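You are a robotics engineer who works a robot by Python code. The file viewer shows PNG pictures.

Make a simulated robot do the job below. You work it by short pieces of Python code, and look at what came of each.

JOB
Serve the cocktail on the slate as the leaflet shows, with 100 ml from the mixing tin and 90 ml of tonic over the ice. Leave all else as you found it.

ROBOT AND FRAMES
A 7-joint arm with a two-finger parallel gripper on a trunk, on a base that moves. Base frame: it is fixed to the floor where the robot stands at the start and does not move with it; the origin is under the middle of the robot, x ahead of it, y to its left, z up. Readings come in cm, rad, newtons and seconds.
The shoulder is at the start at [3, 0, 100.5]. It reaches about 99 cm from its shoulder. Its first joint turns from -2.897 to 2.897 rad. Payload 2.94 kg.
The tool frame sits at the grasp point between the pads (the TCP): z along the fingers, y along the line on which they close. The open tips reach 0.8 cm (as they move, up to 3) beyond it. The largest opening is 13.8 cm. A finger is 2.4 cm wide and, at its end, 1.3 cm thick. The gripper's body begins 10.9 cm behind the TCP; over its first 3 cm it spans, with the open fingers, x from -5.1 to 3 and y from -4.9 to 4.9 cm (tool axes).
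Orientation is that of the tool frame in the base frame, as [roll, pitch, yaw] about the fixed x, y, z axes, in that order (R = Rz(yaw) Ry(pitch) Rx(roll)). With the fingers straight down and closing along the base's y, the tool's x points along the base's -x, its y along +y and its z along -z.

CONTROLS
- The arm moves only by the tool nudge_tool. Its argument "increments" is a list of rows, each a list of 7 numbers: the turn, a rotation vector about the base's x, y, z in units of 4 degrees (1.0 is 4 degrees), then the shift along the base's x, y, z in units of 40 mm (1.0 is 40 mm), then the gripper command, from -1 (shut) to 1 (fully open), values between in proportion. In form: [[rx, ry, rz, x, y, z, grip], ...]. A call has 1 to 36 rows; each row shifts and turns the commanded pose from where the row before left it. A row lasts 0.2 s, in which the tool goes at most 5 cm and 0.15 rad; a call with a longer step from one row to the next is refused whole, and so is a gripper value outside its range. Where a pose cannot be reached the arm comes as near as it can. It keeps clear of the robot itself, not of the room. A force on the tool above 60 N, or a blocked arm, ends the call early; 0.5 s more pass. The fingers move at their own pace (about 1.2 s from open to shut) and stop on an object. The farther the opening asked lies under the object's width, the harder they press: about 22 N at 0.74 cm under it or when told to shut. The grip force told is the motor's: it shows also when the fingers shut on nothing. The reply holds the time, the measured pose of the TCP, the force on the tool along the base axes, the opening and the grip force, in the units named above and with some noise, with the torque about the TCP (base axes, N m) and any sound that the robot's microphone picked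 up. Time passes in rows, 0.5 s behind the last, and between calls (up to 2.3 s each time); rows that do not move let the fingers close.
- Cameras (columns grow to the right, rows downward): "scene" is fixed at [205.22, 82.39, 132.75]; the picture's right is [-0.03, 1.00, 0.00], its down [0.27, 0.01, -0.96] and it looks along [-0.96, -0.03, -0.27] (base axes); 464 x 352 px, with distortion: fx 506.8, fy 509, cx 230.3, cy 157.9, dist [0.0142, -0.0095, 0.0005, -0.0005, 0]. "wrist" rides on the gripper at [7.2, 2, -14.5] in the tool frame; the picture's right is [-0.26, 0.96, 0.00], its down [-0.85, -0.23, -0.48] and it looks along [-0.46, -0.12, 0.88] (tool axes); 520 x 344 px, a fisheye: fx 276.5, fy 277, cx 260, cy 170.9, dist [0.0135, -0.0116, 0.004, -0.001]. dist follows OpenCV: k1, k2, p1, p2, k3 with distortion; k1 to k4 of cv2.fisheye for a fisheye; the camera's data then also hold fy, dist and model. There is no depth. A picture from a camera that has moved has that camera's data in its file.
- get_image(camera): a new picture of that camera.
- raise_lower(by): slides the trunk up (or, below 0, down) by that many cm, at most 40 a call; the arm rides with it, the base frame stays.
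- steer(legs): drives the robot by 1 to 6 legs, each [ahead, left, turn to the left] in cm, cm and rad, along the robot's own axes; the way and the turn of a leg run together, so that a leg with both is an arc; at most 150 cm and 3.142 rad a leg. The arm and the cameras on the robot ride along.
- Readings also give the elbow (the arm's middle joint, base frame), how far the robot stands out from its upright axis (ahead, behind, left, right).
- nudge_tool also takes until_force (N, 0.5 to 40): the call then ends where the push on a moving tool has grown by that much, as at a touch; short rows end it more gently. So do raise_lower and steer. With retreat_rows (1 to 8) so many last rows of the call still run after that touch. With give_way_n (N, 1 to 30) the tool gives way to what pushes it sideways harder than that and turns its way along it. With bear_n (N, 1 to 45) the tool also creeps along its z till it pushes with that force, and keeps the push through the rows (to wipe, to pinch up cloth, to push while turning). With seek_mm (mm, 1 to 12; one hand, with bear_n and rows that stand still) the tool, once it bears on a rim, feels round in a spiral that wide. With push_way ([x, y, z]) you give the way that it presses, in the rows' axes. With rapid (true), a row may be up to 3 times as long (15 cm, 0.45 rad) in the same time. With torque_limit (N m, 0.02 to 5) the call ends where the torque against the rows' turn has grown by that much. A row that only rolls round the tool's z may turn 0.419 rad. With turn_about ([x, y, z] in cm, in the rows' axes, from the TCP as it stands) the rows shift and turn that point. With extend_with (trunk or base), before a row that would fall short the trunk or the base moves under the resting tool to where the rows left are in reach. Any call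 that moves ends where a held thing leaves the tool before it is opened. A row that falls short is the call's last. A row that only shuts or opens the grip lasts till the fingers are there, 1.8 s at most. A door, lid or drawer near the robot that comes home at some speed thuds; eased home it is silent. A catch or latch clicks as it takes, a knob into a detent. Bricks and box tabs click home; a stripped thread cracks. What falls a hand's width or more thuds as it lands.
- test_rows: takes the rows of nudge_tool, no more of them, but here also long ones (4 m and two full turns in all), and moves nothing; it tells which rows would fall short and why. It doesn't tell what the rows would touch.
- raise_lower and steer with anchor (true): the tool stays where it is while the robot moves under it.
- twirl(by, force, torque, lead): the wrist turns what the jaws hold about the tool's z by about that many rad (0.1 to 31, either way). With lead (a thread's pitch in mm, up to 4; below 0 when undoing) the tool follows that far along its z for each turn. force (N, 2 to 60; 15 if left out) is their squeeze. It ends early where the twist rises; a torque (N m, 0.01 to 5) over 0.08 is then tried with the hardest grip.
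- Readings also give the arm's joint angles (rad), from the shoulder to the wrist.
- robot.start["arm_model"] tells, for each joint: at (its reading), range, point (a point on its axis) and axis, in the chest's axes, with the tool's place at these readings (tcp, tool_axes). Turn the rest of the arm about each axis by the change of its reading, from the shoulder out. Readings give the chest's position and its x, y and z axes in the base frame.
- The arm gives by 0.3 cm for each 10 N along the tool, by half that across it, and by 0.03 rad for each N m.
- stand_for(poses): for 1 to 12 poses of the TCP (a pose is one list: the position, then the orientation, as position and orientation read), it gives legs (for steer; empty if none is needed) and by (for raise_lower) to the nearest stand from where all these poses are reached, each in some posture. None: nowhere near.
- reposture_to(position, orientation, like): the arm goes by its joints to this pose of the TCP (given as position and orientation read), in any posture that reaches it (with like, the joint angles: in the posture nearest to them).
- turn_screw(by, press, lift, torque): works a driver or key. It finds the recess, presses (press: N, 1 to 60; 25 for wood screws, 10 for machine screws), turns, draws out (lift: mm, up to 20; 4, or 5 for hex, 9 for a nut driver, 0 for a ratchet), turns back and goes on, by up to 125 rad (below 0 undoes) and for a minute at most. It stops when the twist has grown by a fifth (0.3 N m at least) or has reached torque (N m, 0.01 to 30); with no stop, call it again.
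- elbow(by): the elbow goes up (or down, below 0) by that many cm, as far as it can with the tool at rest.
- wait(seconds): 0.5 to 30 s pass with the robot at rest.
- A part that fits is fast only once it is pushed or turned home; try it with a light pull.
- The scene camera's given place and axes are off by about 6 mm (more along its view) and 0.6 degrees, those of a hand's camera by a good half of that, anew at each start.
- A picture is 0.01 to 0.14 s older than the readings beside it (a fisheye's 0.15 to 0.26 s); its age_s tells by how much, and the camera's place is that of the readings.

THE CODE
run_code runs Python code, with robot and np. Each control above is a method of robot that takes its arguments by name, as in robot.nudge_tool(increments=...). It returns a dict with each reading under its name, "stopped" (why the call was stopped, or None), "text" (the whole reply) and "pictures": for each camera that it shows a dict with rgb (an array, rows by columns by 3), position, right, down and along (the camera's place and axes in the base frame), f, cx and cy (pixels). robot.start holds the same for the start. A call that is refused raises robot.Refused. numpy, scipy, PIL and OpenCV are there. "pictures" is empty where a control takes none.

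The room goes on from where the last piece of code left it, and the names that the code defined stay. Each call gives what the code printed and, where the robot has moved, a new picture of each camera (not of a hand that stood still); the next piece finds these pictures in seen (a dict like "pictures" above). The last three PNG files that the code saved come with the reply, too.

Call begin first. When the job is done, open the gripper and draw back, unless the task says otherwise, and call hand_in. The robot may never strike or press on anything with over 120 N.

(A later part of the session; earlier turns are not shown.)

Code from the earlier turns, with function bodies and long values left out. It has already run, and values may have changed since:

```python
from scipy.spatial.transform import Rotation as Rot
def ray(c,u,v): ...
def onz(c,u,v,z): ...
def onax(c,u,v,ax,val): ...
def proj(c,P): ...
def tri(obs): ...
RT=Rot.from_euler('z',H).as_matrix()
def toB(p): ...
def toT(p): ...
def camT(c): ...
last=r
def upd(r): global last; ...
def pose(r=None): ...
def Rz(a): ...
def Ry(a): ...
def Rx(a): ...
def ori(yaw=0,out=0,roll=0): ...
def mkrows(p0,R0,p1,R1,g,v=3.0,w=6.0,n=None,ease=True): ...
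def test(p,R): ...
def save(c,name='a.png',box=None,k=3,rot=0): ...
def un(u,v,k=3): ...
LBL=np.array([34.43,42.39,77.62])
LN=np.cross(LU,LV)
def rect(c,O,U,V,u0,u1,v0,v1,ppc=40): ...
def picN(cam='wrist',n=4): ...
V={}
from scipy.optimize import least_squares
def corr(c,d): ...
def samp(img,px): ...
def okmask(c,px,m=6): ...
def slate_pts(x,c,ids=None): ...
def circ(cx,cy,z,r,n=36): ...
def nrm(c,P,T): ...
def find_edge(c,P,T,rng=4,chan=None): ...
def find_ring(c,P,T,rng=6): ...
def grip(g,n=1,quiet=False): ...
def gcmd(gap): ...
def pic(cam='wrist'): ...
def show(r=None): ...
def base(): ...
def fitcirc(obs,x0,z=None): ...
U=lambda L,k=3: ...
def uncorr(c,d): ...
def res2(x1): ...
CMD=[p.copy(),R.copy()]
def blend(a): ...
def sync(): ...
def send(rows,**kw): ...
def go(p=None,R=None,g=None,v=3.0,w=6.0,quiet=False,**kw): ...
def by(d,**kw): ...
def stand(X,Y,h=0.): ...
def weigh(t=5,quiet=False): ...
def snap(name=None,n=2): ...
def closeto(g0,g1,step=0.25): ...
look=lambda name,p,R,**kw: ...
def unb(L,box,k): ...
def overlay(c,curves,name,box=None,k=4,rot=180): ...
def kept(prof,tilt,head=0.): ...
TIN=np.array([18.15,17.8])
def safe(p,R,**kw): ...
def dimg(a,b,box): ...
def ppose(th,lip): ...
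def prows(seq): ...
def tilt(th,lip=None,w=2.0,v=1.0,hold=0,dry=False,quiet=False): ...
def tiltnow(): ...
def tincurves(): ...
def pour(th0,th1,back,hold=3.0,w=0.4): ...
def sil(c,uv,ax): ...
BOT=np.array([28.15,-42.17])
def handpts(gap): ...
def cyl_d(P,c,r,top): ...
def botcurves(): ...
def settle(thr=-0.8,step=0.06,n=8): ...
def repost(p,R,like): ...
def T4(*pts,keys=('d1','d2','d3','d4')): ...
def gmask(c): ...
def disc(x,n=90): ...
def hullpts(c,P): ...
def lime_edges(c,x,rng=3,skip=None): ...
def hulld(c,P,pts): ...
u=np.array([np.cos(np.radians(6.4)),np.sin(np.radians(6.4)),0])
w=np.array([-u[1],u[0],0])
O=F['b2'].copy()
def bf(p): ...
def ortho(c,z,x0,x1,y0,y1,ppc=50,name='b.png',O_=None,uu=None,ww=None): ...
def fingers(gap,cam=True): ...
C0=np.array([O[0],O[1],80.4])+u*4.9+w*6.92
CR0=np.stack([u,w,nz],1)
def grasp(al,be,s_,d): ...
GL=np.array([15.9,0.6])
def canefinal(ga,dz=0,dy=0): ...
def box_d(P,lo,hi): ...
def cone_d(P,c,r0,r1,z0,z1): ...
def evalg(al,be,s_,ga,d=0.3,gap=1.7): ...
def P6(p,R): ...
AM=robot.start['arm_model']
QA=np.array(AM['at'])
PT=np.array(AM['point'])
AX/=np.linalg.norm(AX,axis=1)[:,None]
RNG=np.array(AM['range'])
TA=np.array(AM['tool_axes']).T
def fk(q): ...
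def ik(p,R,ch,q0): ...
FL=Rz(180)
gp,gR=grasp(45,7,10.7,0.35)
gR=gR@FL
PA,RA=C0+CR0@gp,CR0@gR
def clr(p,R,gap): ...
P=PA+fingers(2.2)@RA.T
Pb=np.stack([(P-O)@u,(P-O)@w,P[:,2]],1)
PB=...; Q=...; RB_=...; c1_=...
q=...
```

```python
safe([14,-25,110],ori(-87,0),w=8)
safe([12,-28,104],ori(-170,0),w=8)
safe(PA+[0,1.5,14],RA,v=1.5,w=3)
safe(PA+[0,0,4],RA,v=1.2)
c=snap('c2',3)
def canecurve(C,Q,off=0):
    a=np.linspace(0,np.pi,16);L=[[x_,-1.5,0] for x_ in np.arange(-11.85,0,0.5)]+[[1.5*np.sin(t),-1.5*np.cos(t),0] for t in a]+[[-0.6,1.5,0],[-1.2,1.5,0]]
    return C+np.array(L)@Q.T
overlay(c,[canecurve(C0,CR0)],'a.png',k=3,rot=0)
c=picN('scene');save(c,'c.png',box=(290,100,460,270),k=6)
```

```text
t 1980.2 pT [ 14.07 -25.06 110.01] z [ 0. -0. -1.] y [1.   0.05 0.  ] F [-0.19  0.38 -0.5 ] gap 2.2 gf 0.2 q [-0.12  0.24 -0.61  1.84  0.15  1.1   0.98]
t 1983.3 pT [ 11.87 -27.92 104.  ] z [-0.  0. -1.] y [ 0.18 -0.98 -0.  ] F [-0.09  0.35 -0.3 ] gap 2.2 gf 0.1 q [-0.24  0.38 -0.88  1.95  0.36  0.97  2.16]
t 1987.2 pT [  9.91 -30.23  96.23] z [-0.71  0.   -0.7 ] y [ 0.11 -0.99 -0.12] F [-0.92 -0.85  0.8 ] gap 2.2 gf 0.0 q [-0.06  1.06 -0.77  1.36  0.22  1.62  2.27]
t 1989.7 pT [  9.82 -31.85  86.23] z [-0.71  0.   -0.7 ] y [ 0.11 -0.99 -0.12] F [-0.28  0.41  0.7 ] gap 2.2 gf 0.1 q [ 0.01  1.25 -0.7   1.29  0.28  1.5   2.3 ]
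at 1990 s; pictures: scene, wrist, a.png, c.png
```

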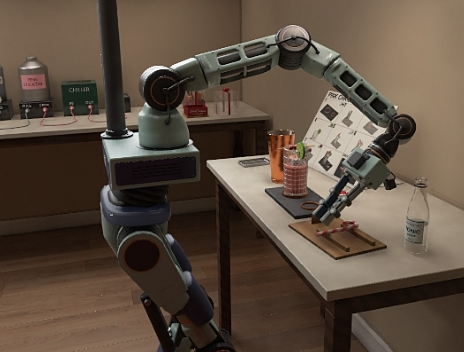

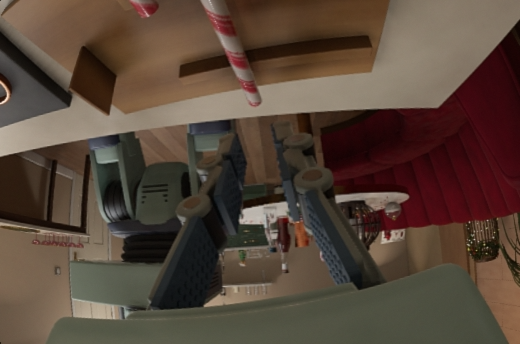

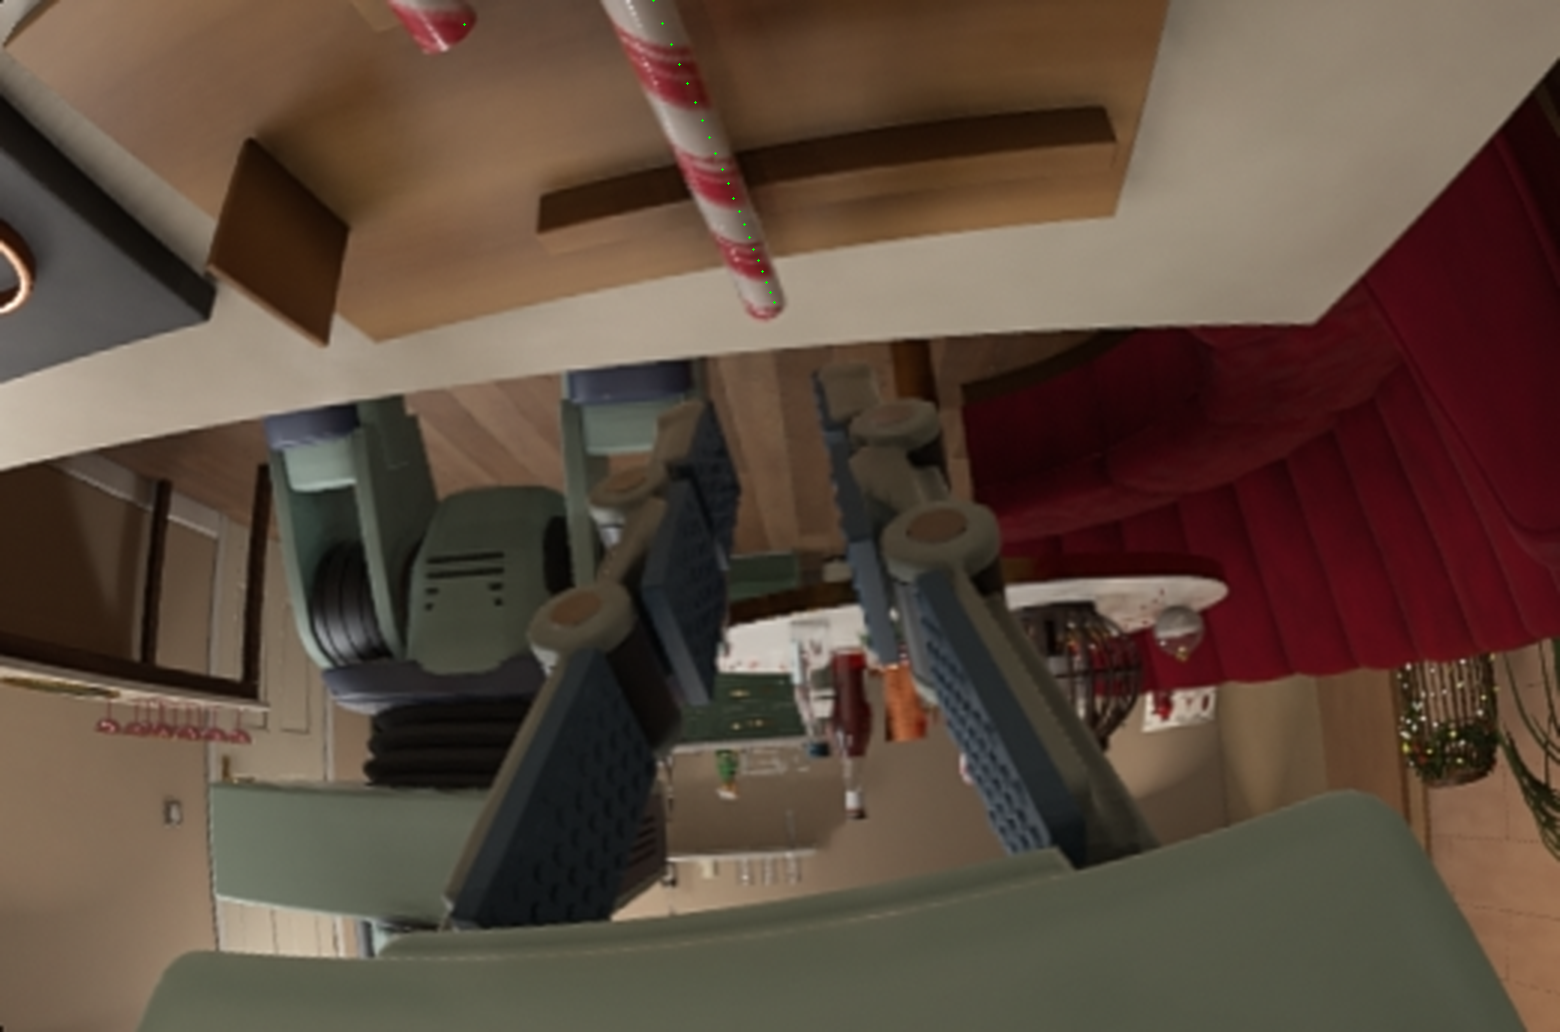

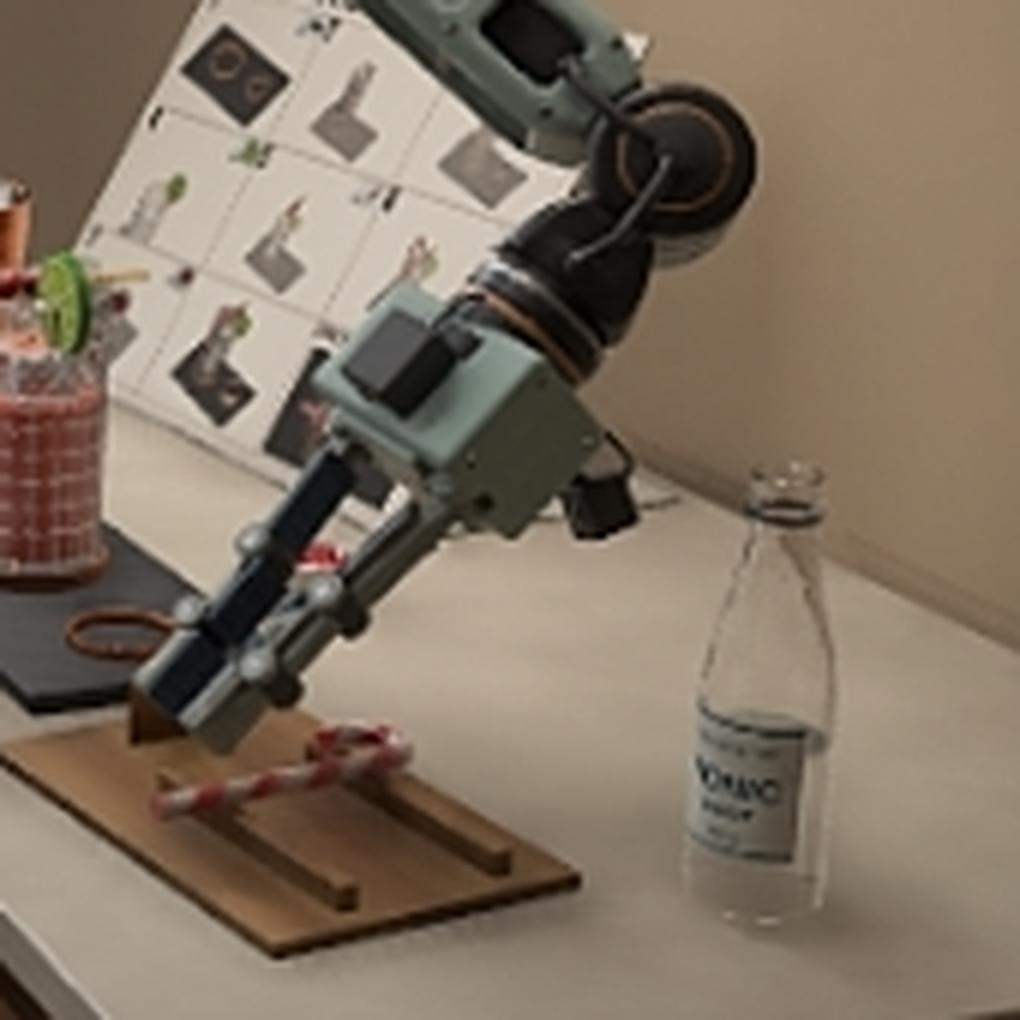

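```python
c=V['c2']
for q in((766,303),(741,245),(708,178),(660,70)):
    print(bf(onz(c,(q[0]+.5)/3-.5,(q[1]+.5)/3-.5,80.4)))
PA2=PA+w*0.25
go(PA2+[0,0,1.5],RA,v=0.6)
r=go(PA2,RA,v=0.12,until_force=2)
c=snap('c3',3);overlay(c,[canecurve(C0+w*.25,CR0)],'a.png',box=(170,0,340,190),k=6,rot=180)
c=picN('scene');save(c,'c.png',box=(300,190,380,260),k=12)
```

```text
[-6.95  5.63 80.4 ]
[-4.22  5.65 80.4 ]
[-1.66  5.75 80.4 ]
[ 1.51  5.77 80.4 ]
t 1991.9 pT [  9.8  -31.67  83.98] z [-0.71  0.   -0.7 ] y [ 0.11 -0.99 -0.12] F [ 0.72 -0.98 -0.4 ] gap 2.2 gf 0.1 q [ 0.02  1.29 -0.69  1.27  0.3   1.48  2.31]
t 1995.1 pT [  9.76 -31.66  82.32] z [-0.71  0.   -0.7 ] y [ 0.11 -0.99 -0.12] F [ 0.66 -0.22  0.9 ] gap 2.2 gf 0.2 q [ 0.03  1.32 -0.68  1.25  0.31  1.46  2.32]
at 1996 s; pictures: scene, wrist, a.png, c.png
```

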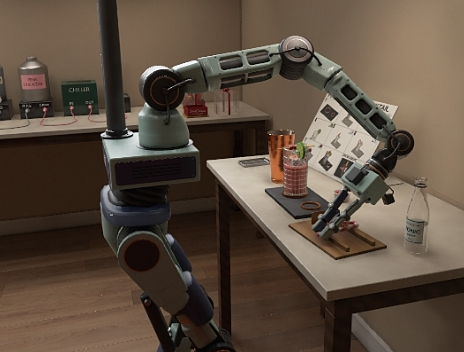

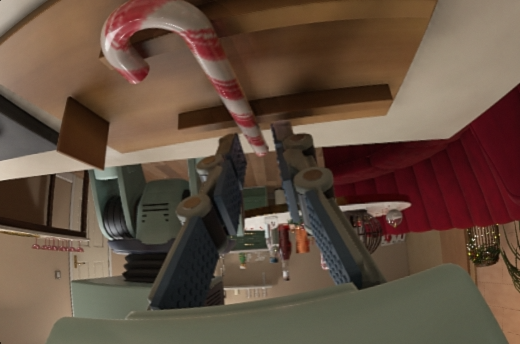

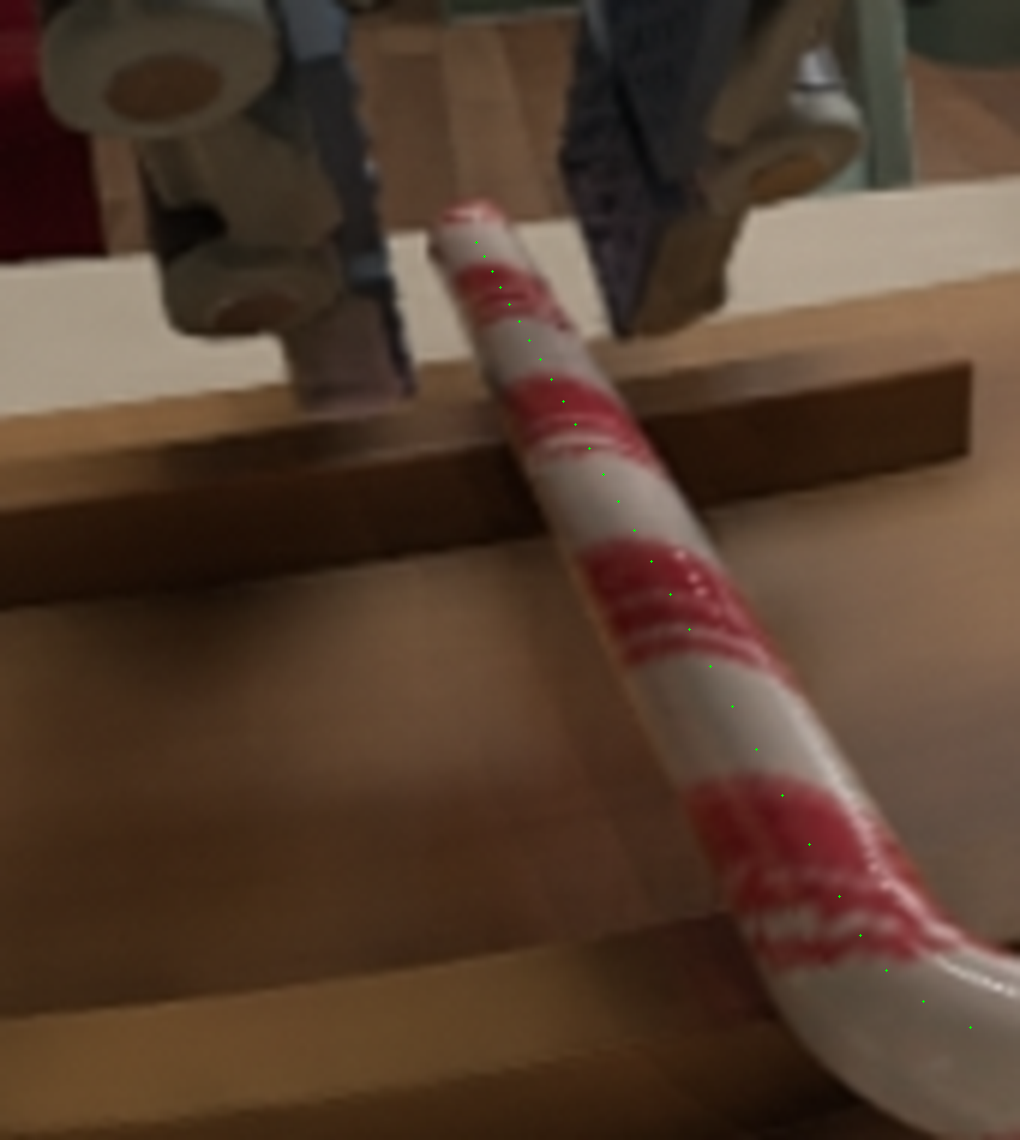

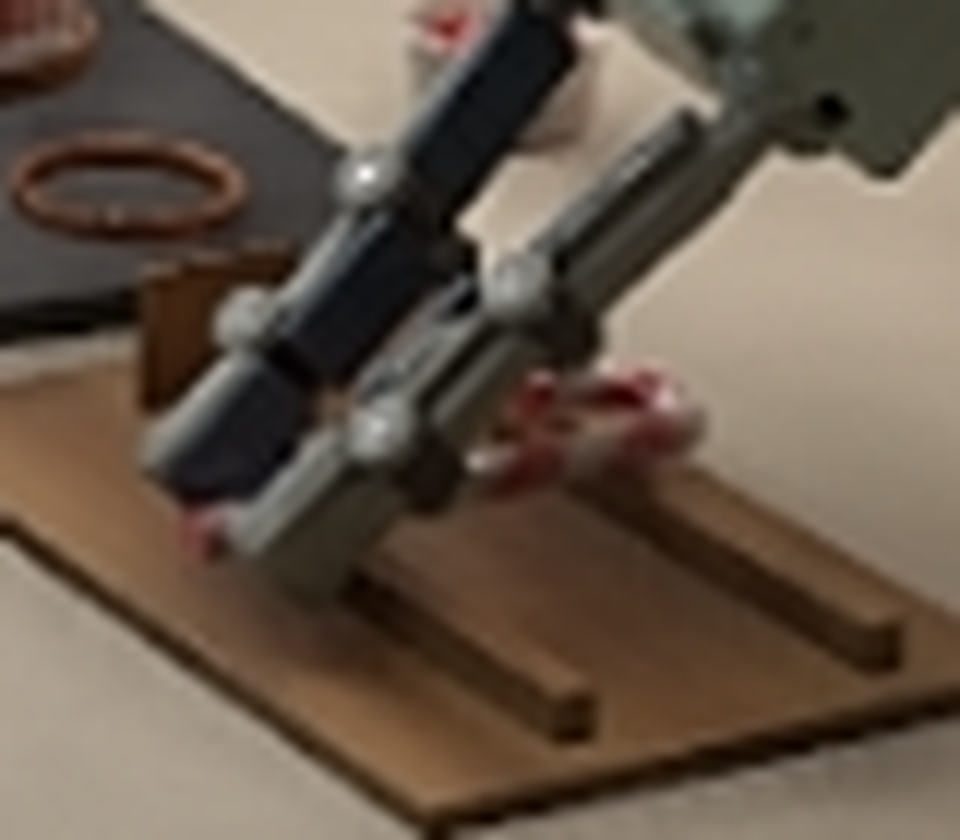

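```python
grip(gcmd(1.5));grip(gcmd(0.35),2);weigh(1)
a=snap('c4',3);pa,Ra=pose();print(CMD[0],pa)
by([0,0,1.5],v=0.2)
b=snap('c5',3)
overlay(a,[canecurve(C0+w*.25,CR0)],'a.png',box=(80,0,340,190),k=4.5,rot=180)
overlay(b,[canecurve(C0+w*.25+pose()[0]-pa,CR0)],'b.png',box=(80,0,340,190),k=4.5,rot=180)
```

```text
t 1996.2 pT [  9.76 -31.66  82.34] z [-0.71  0.   -0.7 ] y [ 0.11 -0.99 -0.12] F [-0.32 -0.32  0.5 ] gap 1.51 gf 0.0 q [ 0.03  1.32 -0.68  1.25  0.31  1.46  2.32]
   >> mean force: [-0.01, 0.08, -0.03]
t 1997.3 pT [  9.76 -31.66  82.33] z [-0.71  0.   -0.7 ] y [ 0.11 -0.99 -0.12] F [-1.14  0.07  0.1 ] gap 1.02 gf 15.2 q [ 0.03  1.32 -0.68  1.25  0.31  1.46  2.32]
   >> mean force: [-0.05, 0.05, -0.18]
meanF [0.013, 0.07, -0.37] [-0.37]
[  9.79 -31.65  82.3 ] [  9.76 -31.66  82.33]
t 2001.0 pT [  9.77 -31.58  83.8 ] z [-0.71  0.   -0.7 ] y [ 0.11 -0.99 -0.12] F [-0.35 -0.41 -0.3 ] gap 1.02 gf 14.8 q [ 0.02  1.29 -0.69  1.26  0.3   1.48  2.31]
at 2002 s; pictures: scene, wrist, a.png, b.png
```

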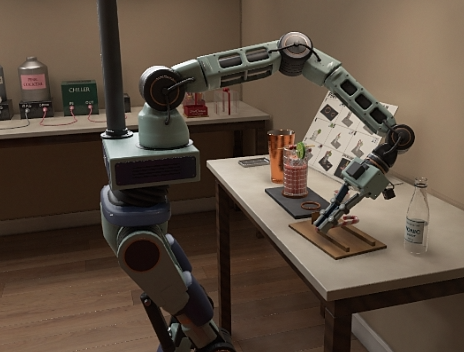

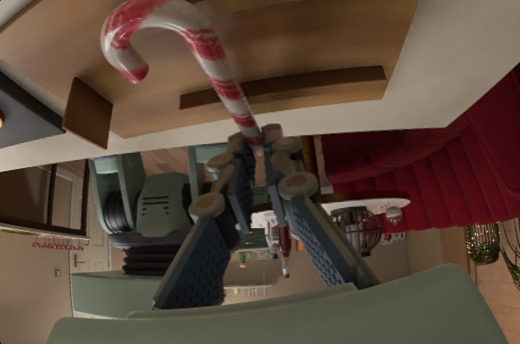

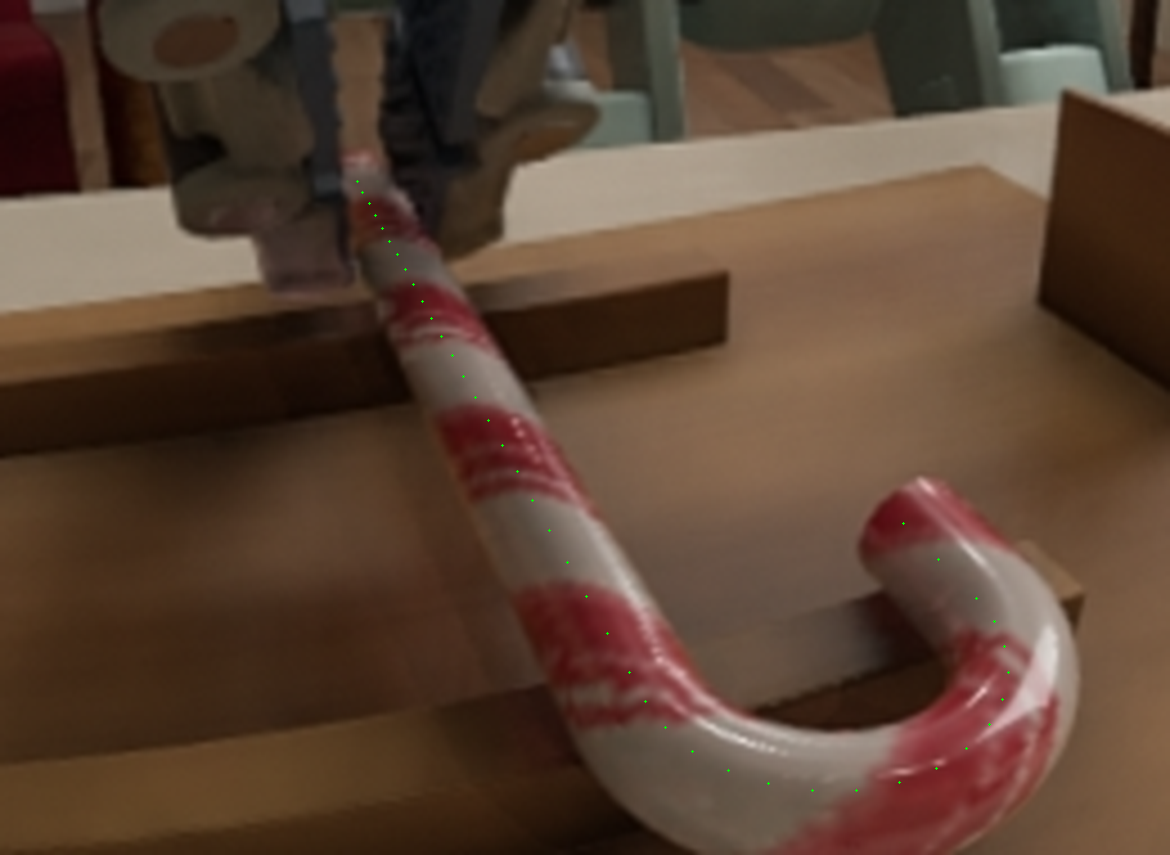

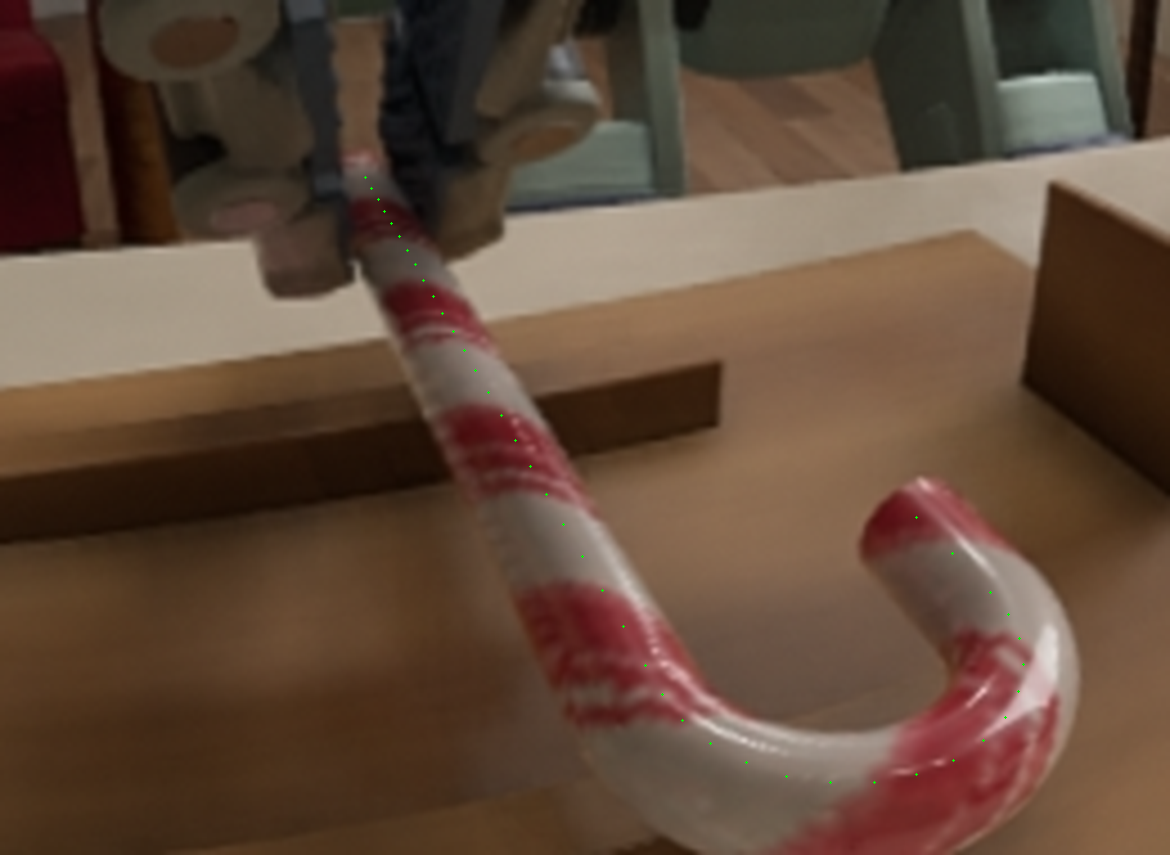

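```python
gp2=CR0.T@(pa-(C0+0.25*w));gR2=CR0.T@Ra;print(gp2,gp)
GA=11.5
c1_,Q=canefinal(GA);PB,RB_=c1_+Q@gp2,Q@gR2
safe(CMD[0]+[0,2,12],RA,v=1.5)
safe([13,-20,102],RA,v=1.5)
safe([14,-17,103],RA@Rz(-90),w=5)
safe([15,-13,103],RB_,w=5)
c=snap('c6',3)
def cane_now():
    p,R=pose();Qc=R@gR2.T;return p-Qc@gp2,Qc
overlay(c,[canecurve(*cane_now())],'a.png',k=2.5,rot=0)
safe(PB+[0,0.15,18],RB_,v=1.5)
c=snap('c7',3);overlay(c,[canecurve(*cane_now()),circ(*GL,94.0,3.76,60)[0]],'b.png',k=2.5,rot=0)
```

```text
[-8.91 -1.73  1.93] [-8.83 -1.73  1.86]
t 2004.0 pT [  9.82 -29.65  95.79] z [-0.71  0.   -0.7 ] y [ 0.11 -0.99 -0.12] F [-0.06  0.44  0.2 ] gap 1.02 gf 15.0 q [-0.07  1.06 -0.76  1.38  0.23  1.6   2.28]
t 2006.6 pT [ 12.97 -19.99 101.93] z [-0.71  0.01 -0.7 ] y [ 0.11 -0.99 -0.13] F [ 0.69 -0.45 -0.5 ] gap 1.02 gf 14.7 q [-0.23  0.95 -0.76  1.35  0.26  1.78  2.42]
t 2010.8 pT [ 14.11 -16.98 103.15] z [-0.71  0.01 -0.7 ] y [ 0.69  0.16 -0.7 ] F [0.54 0.66 0.2 ] gap 1.02 gf 14.6 q [-0.04  0.84 -0.33  1.32  0.05  1.79  1.12]
t 2015.3 pT [ 15.01 -12.85 103.03] z [-0.7   0.07 -0.71] y [-0.11  0.97  0.2 ] F [0.79 0.16 0.  ] gap 1.02 gf 16.0 q [ 0.18  0.82  0.11  1.3  -0.07  1.8  -0.25]
t 2019.6 pT [ 18.13   7.89 102.78] z [-0.7   0.07 -0.71] y [-0.11  0.97  0.2 ] F [-0.28  0.1   0.  ] gap 1.02 gf 15.3 q [-0.12  0.96  0.2   1.05  0.12  1.87  0.1 ]
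at 2020 s; pictures: scene, wrist, a.png, b.png
```

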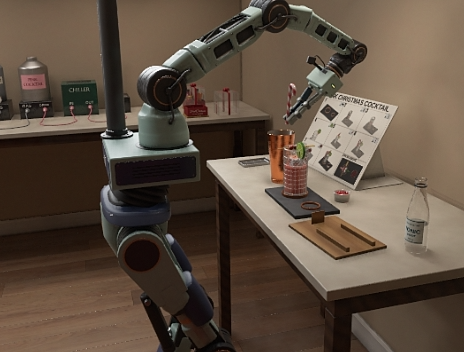

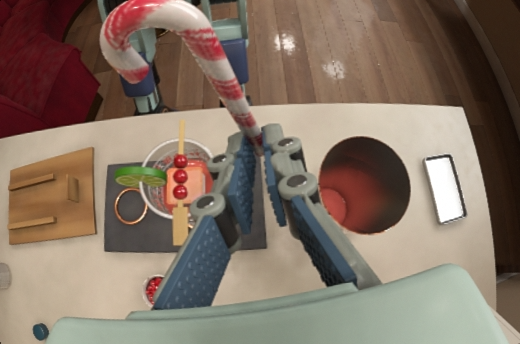

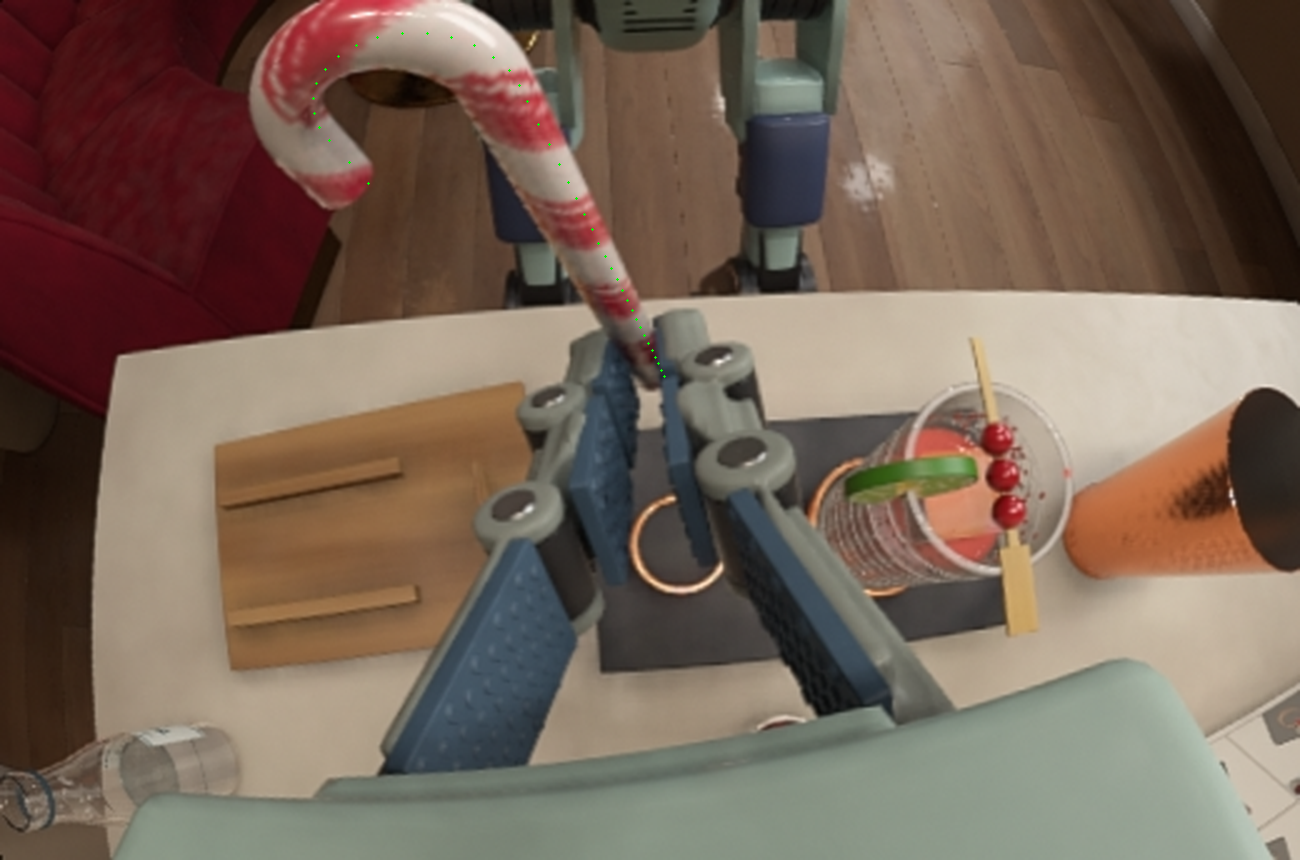

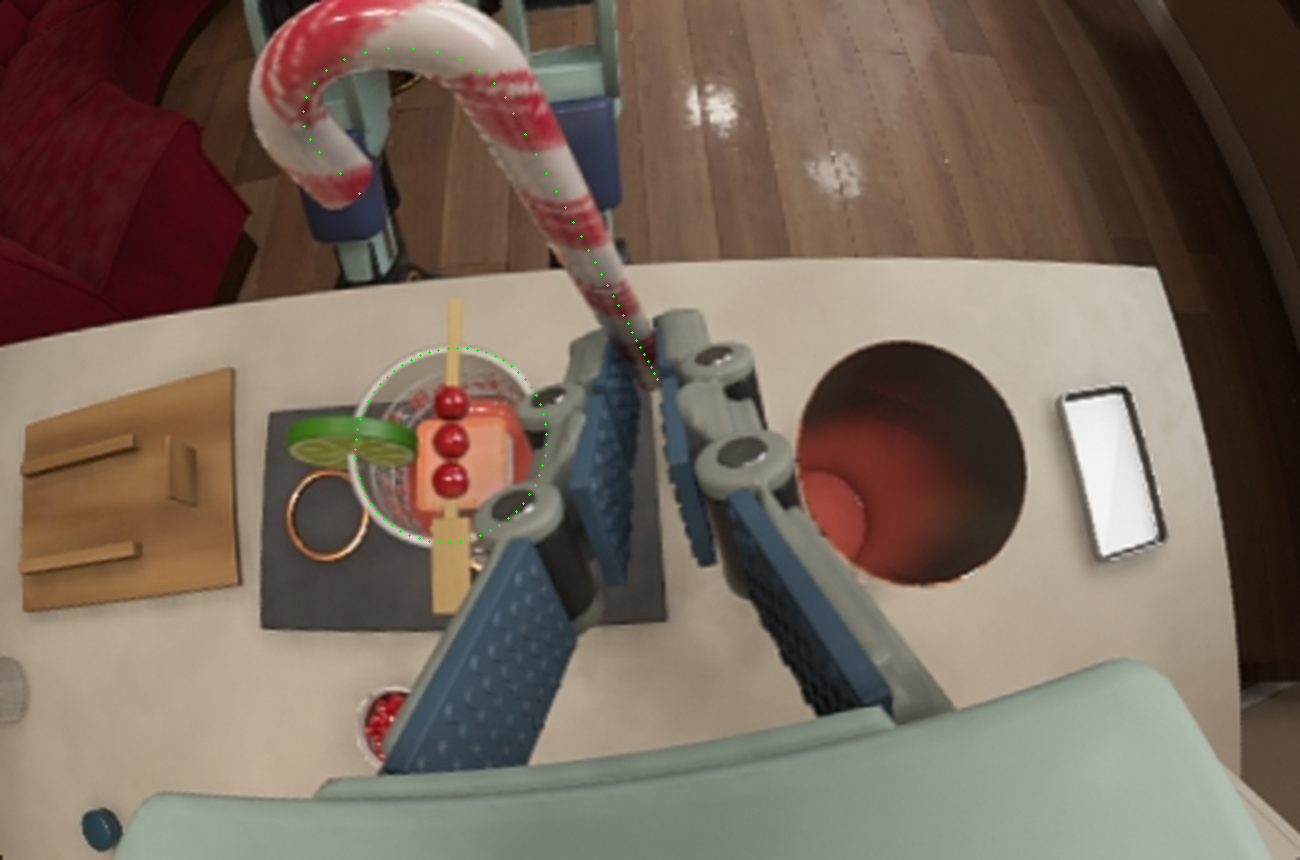

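```python
go(PB+[0,0.2,11],RB_,v=1.0)
c=snap('c8',2);overlay(c,[circ(*GL,94.0,3.76,60)[0]],'a.png',box=(40,0,400,300),k=3.3,rot=0)
r=go(PB+[0,0.15,3.2],RB_,v=0.4,until_force=2)
c=snap('c9',3);overlay(c,[circ(*GL,94.0,3.76,60)[0]],'b.png',box=(0,0,400,300),k=3.3,rot=0)
c=picN('scene');overlay(c,[canecurve(*cane_now()),circ(*GL,94.0,3.76,40)[0]],'c.png',box=(255,100,375,200),k=9,rot=0)
```

```text
t 2022.3 pT [17.91  8.07 95.8 ] z [-0.7   0.07 -0.71] y [-0.11  0.97  0.2 ] F [-0.47  0.48 -0.4 ] gap 1.02 gf 15.7 q [-0.13  1.06  0.19  1.08  0.1   1.75  0.07]
t 2027.5 pT [17.96  8.1  88.03] z [-0.7   0.07 -0.71] y [-0.11  0.97  0.2 ] F [ 0.51 -0.06 -0.2 ] gap 1.02 gf 15.1 q [-0.13  1.19  0.18  1.04  0.09  1.65  0.04]
at 2028 s; pictures: scene, wrist, a.png, b.png, c.png
```

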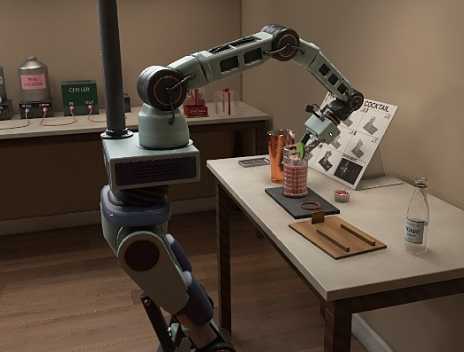

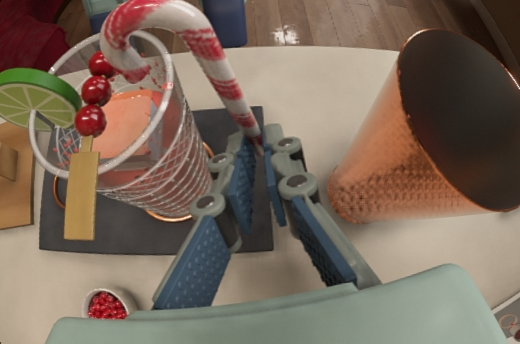

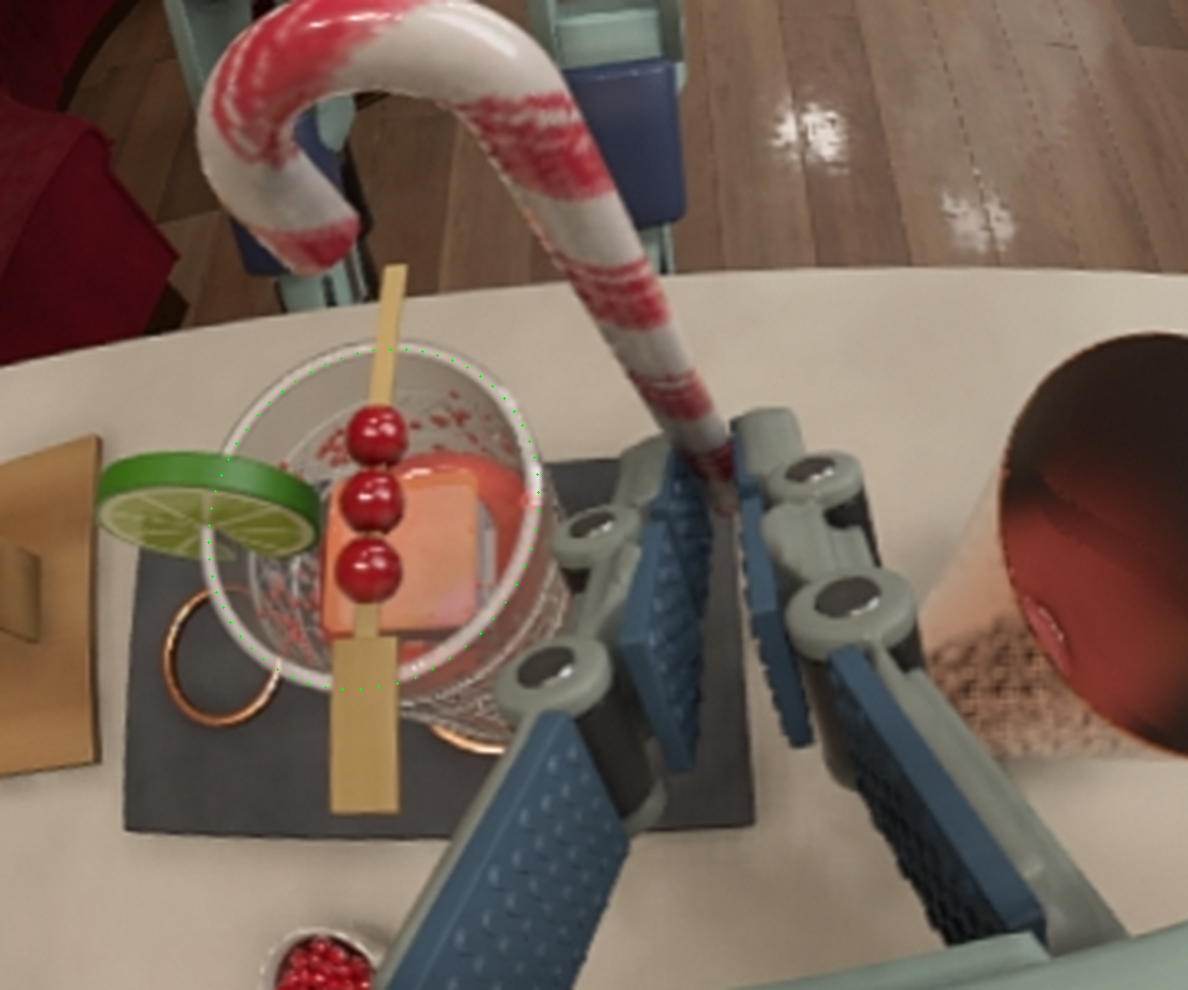

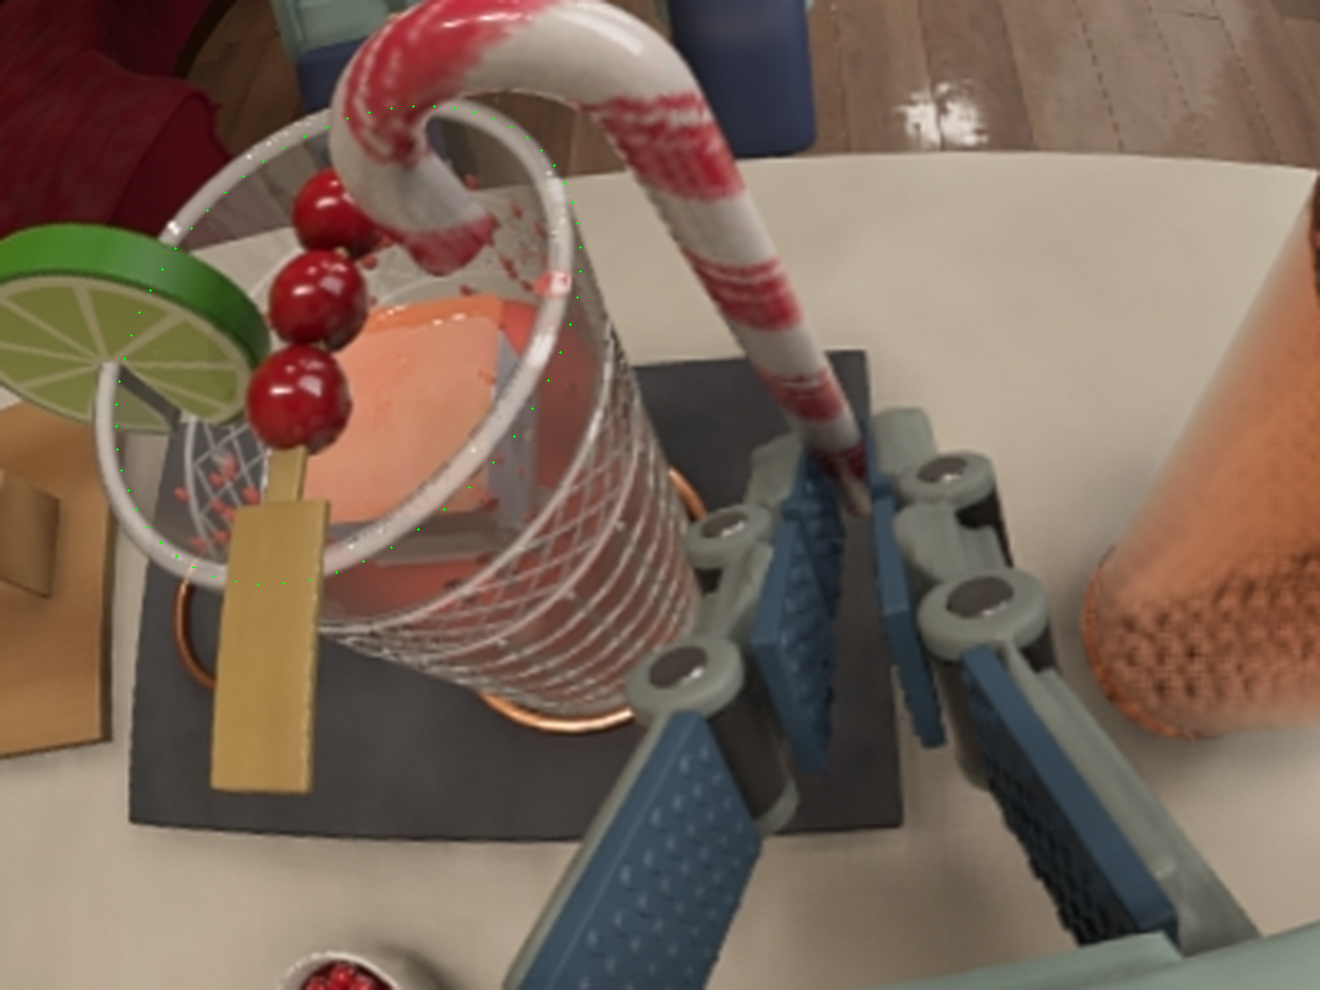

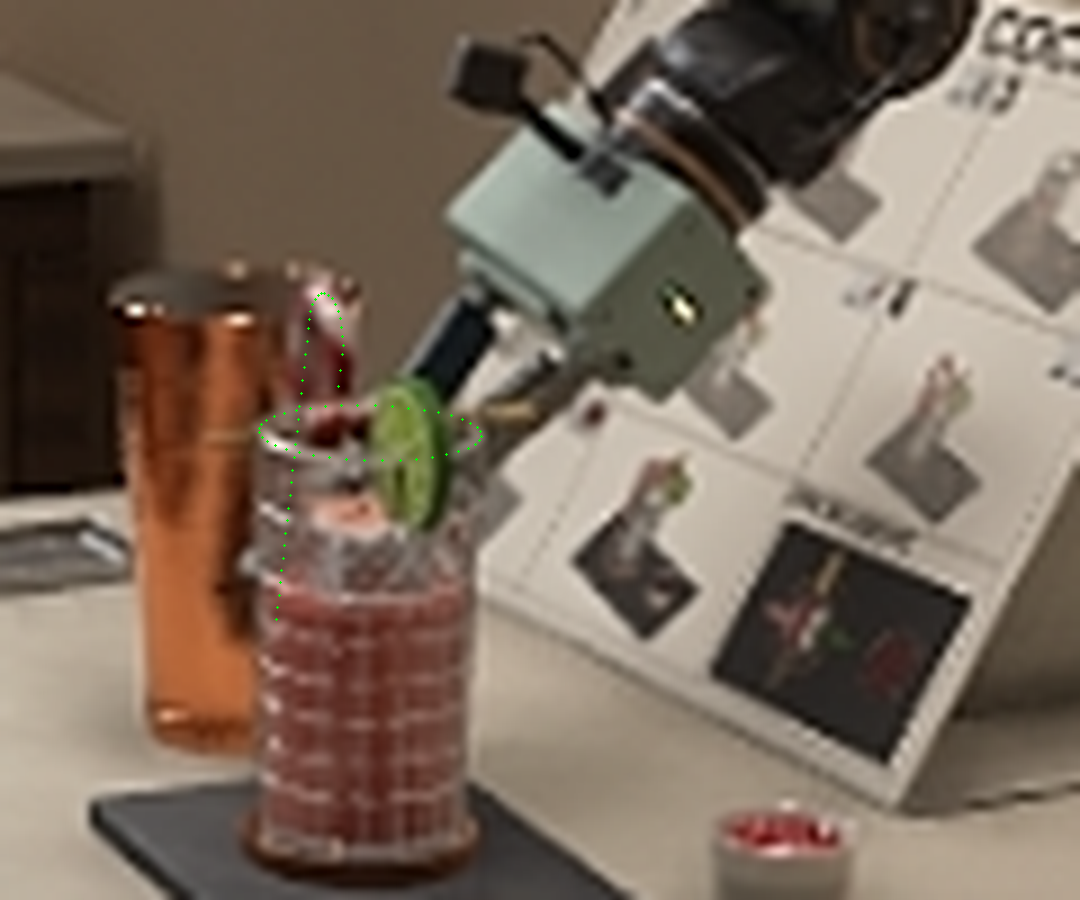

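```python
print(CMD, PB, Q)
show()
```

```text
[array([17.95,  7.99, 87.92]), array([[-0.7 , -0.1 , -0.7 ],
       [-0.21,  0.97,  0.07],
       [ 0.68,  0.2 , -0.71]])] [17.94  7.81 84.68] [[-0.   -0.02  1.  ]
 [-0.2  -0.98 -0.02]
 [ 0.98 -0.2   0.  ]]
t 2028.0 pT [17.96  8.1  88.04] z [-0.7   0.07 -0.71] y [-0.11  0.97  0.2 ] F [-0.82  1.01  0.8 ] gap 1.02 gf 15.1 q [-0.13  1.19  0.18  1.05  0.09  1.65  0.04]
   >> mean force: [0.11, -0.09, -0.05]
at 2028 s; pictures: none, as the robot has not moved
```

```python
by([0,-0.15,0],v=0.15)
r=by([0,0,-1.2],v=0.12,until_force=1.5)
c=snap('cn1',3)
C,Qc=cane_now();print(C,Qc)
save(c,'a.png',k=2.5,rot=180)
overlay(c,[canecurve(C,Qc),circ(GL[0],GL[1],94.05,3.76,60)[0]],'b.png',k=2.5)
s=picN('scene',3); print(proj(s,np.array([[GL[0],GL[1],90]])))
```

```text
t 2029.0 pT [17.8   7.88 88.03] z [-0.7   0.07 -0.71] y [-0.11  0.97  0.2 ] F [-0.06 -0.19  0.4 ] gap 1.02 gf 14.8 q [-0.13  1.19  0.17  1.05  0.09  1.65  0.04]
t 2031.9 pT [17.89  7.97 86.56] z [-0.7   0.07 -0.71] y [-0.11  0.97  0.2 ] F [0.1 0.6 0.2] gap 1.02 gf 15.3 q [-0.13  1.22  0.17  1.04  0.09  1.64  0.04]
[15.92  4.53 94.95] [[-0.   -0.01  1.  ]
 [-0.2  -0.98 -0.01]
 [ 0.98 -0.2  -0.  ]]
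[[295.28 160.17]]
at 2032 s; pictures: scene, wrist, a.png, b.png
```

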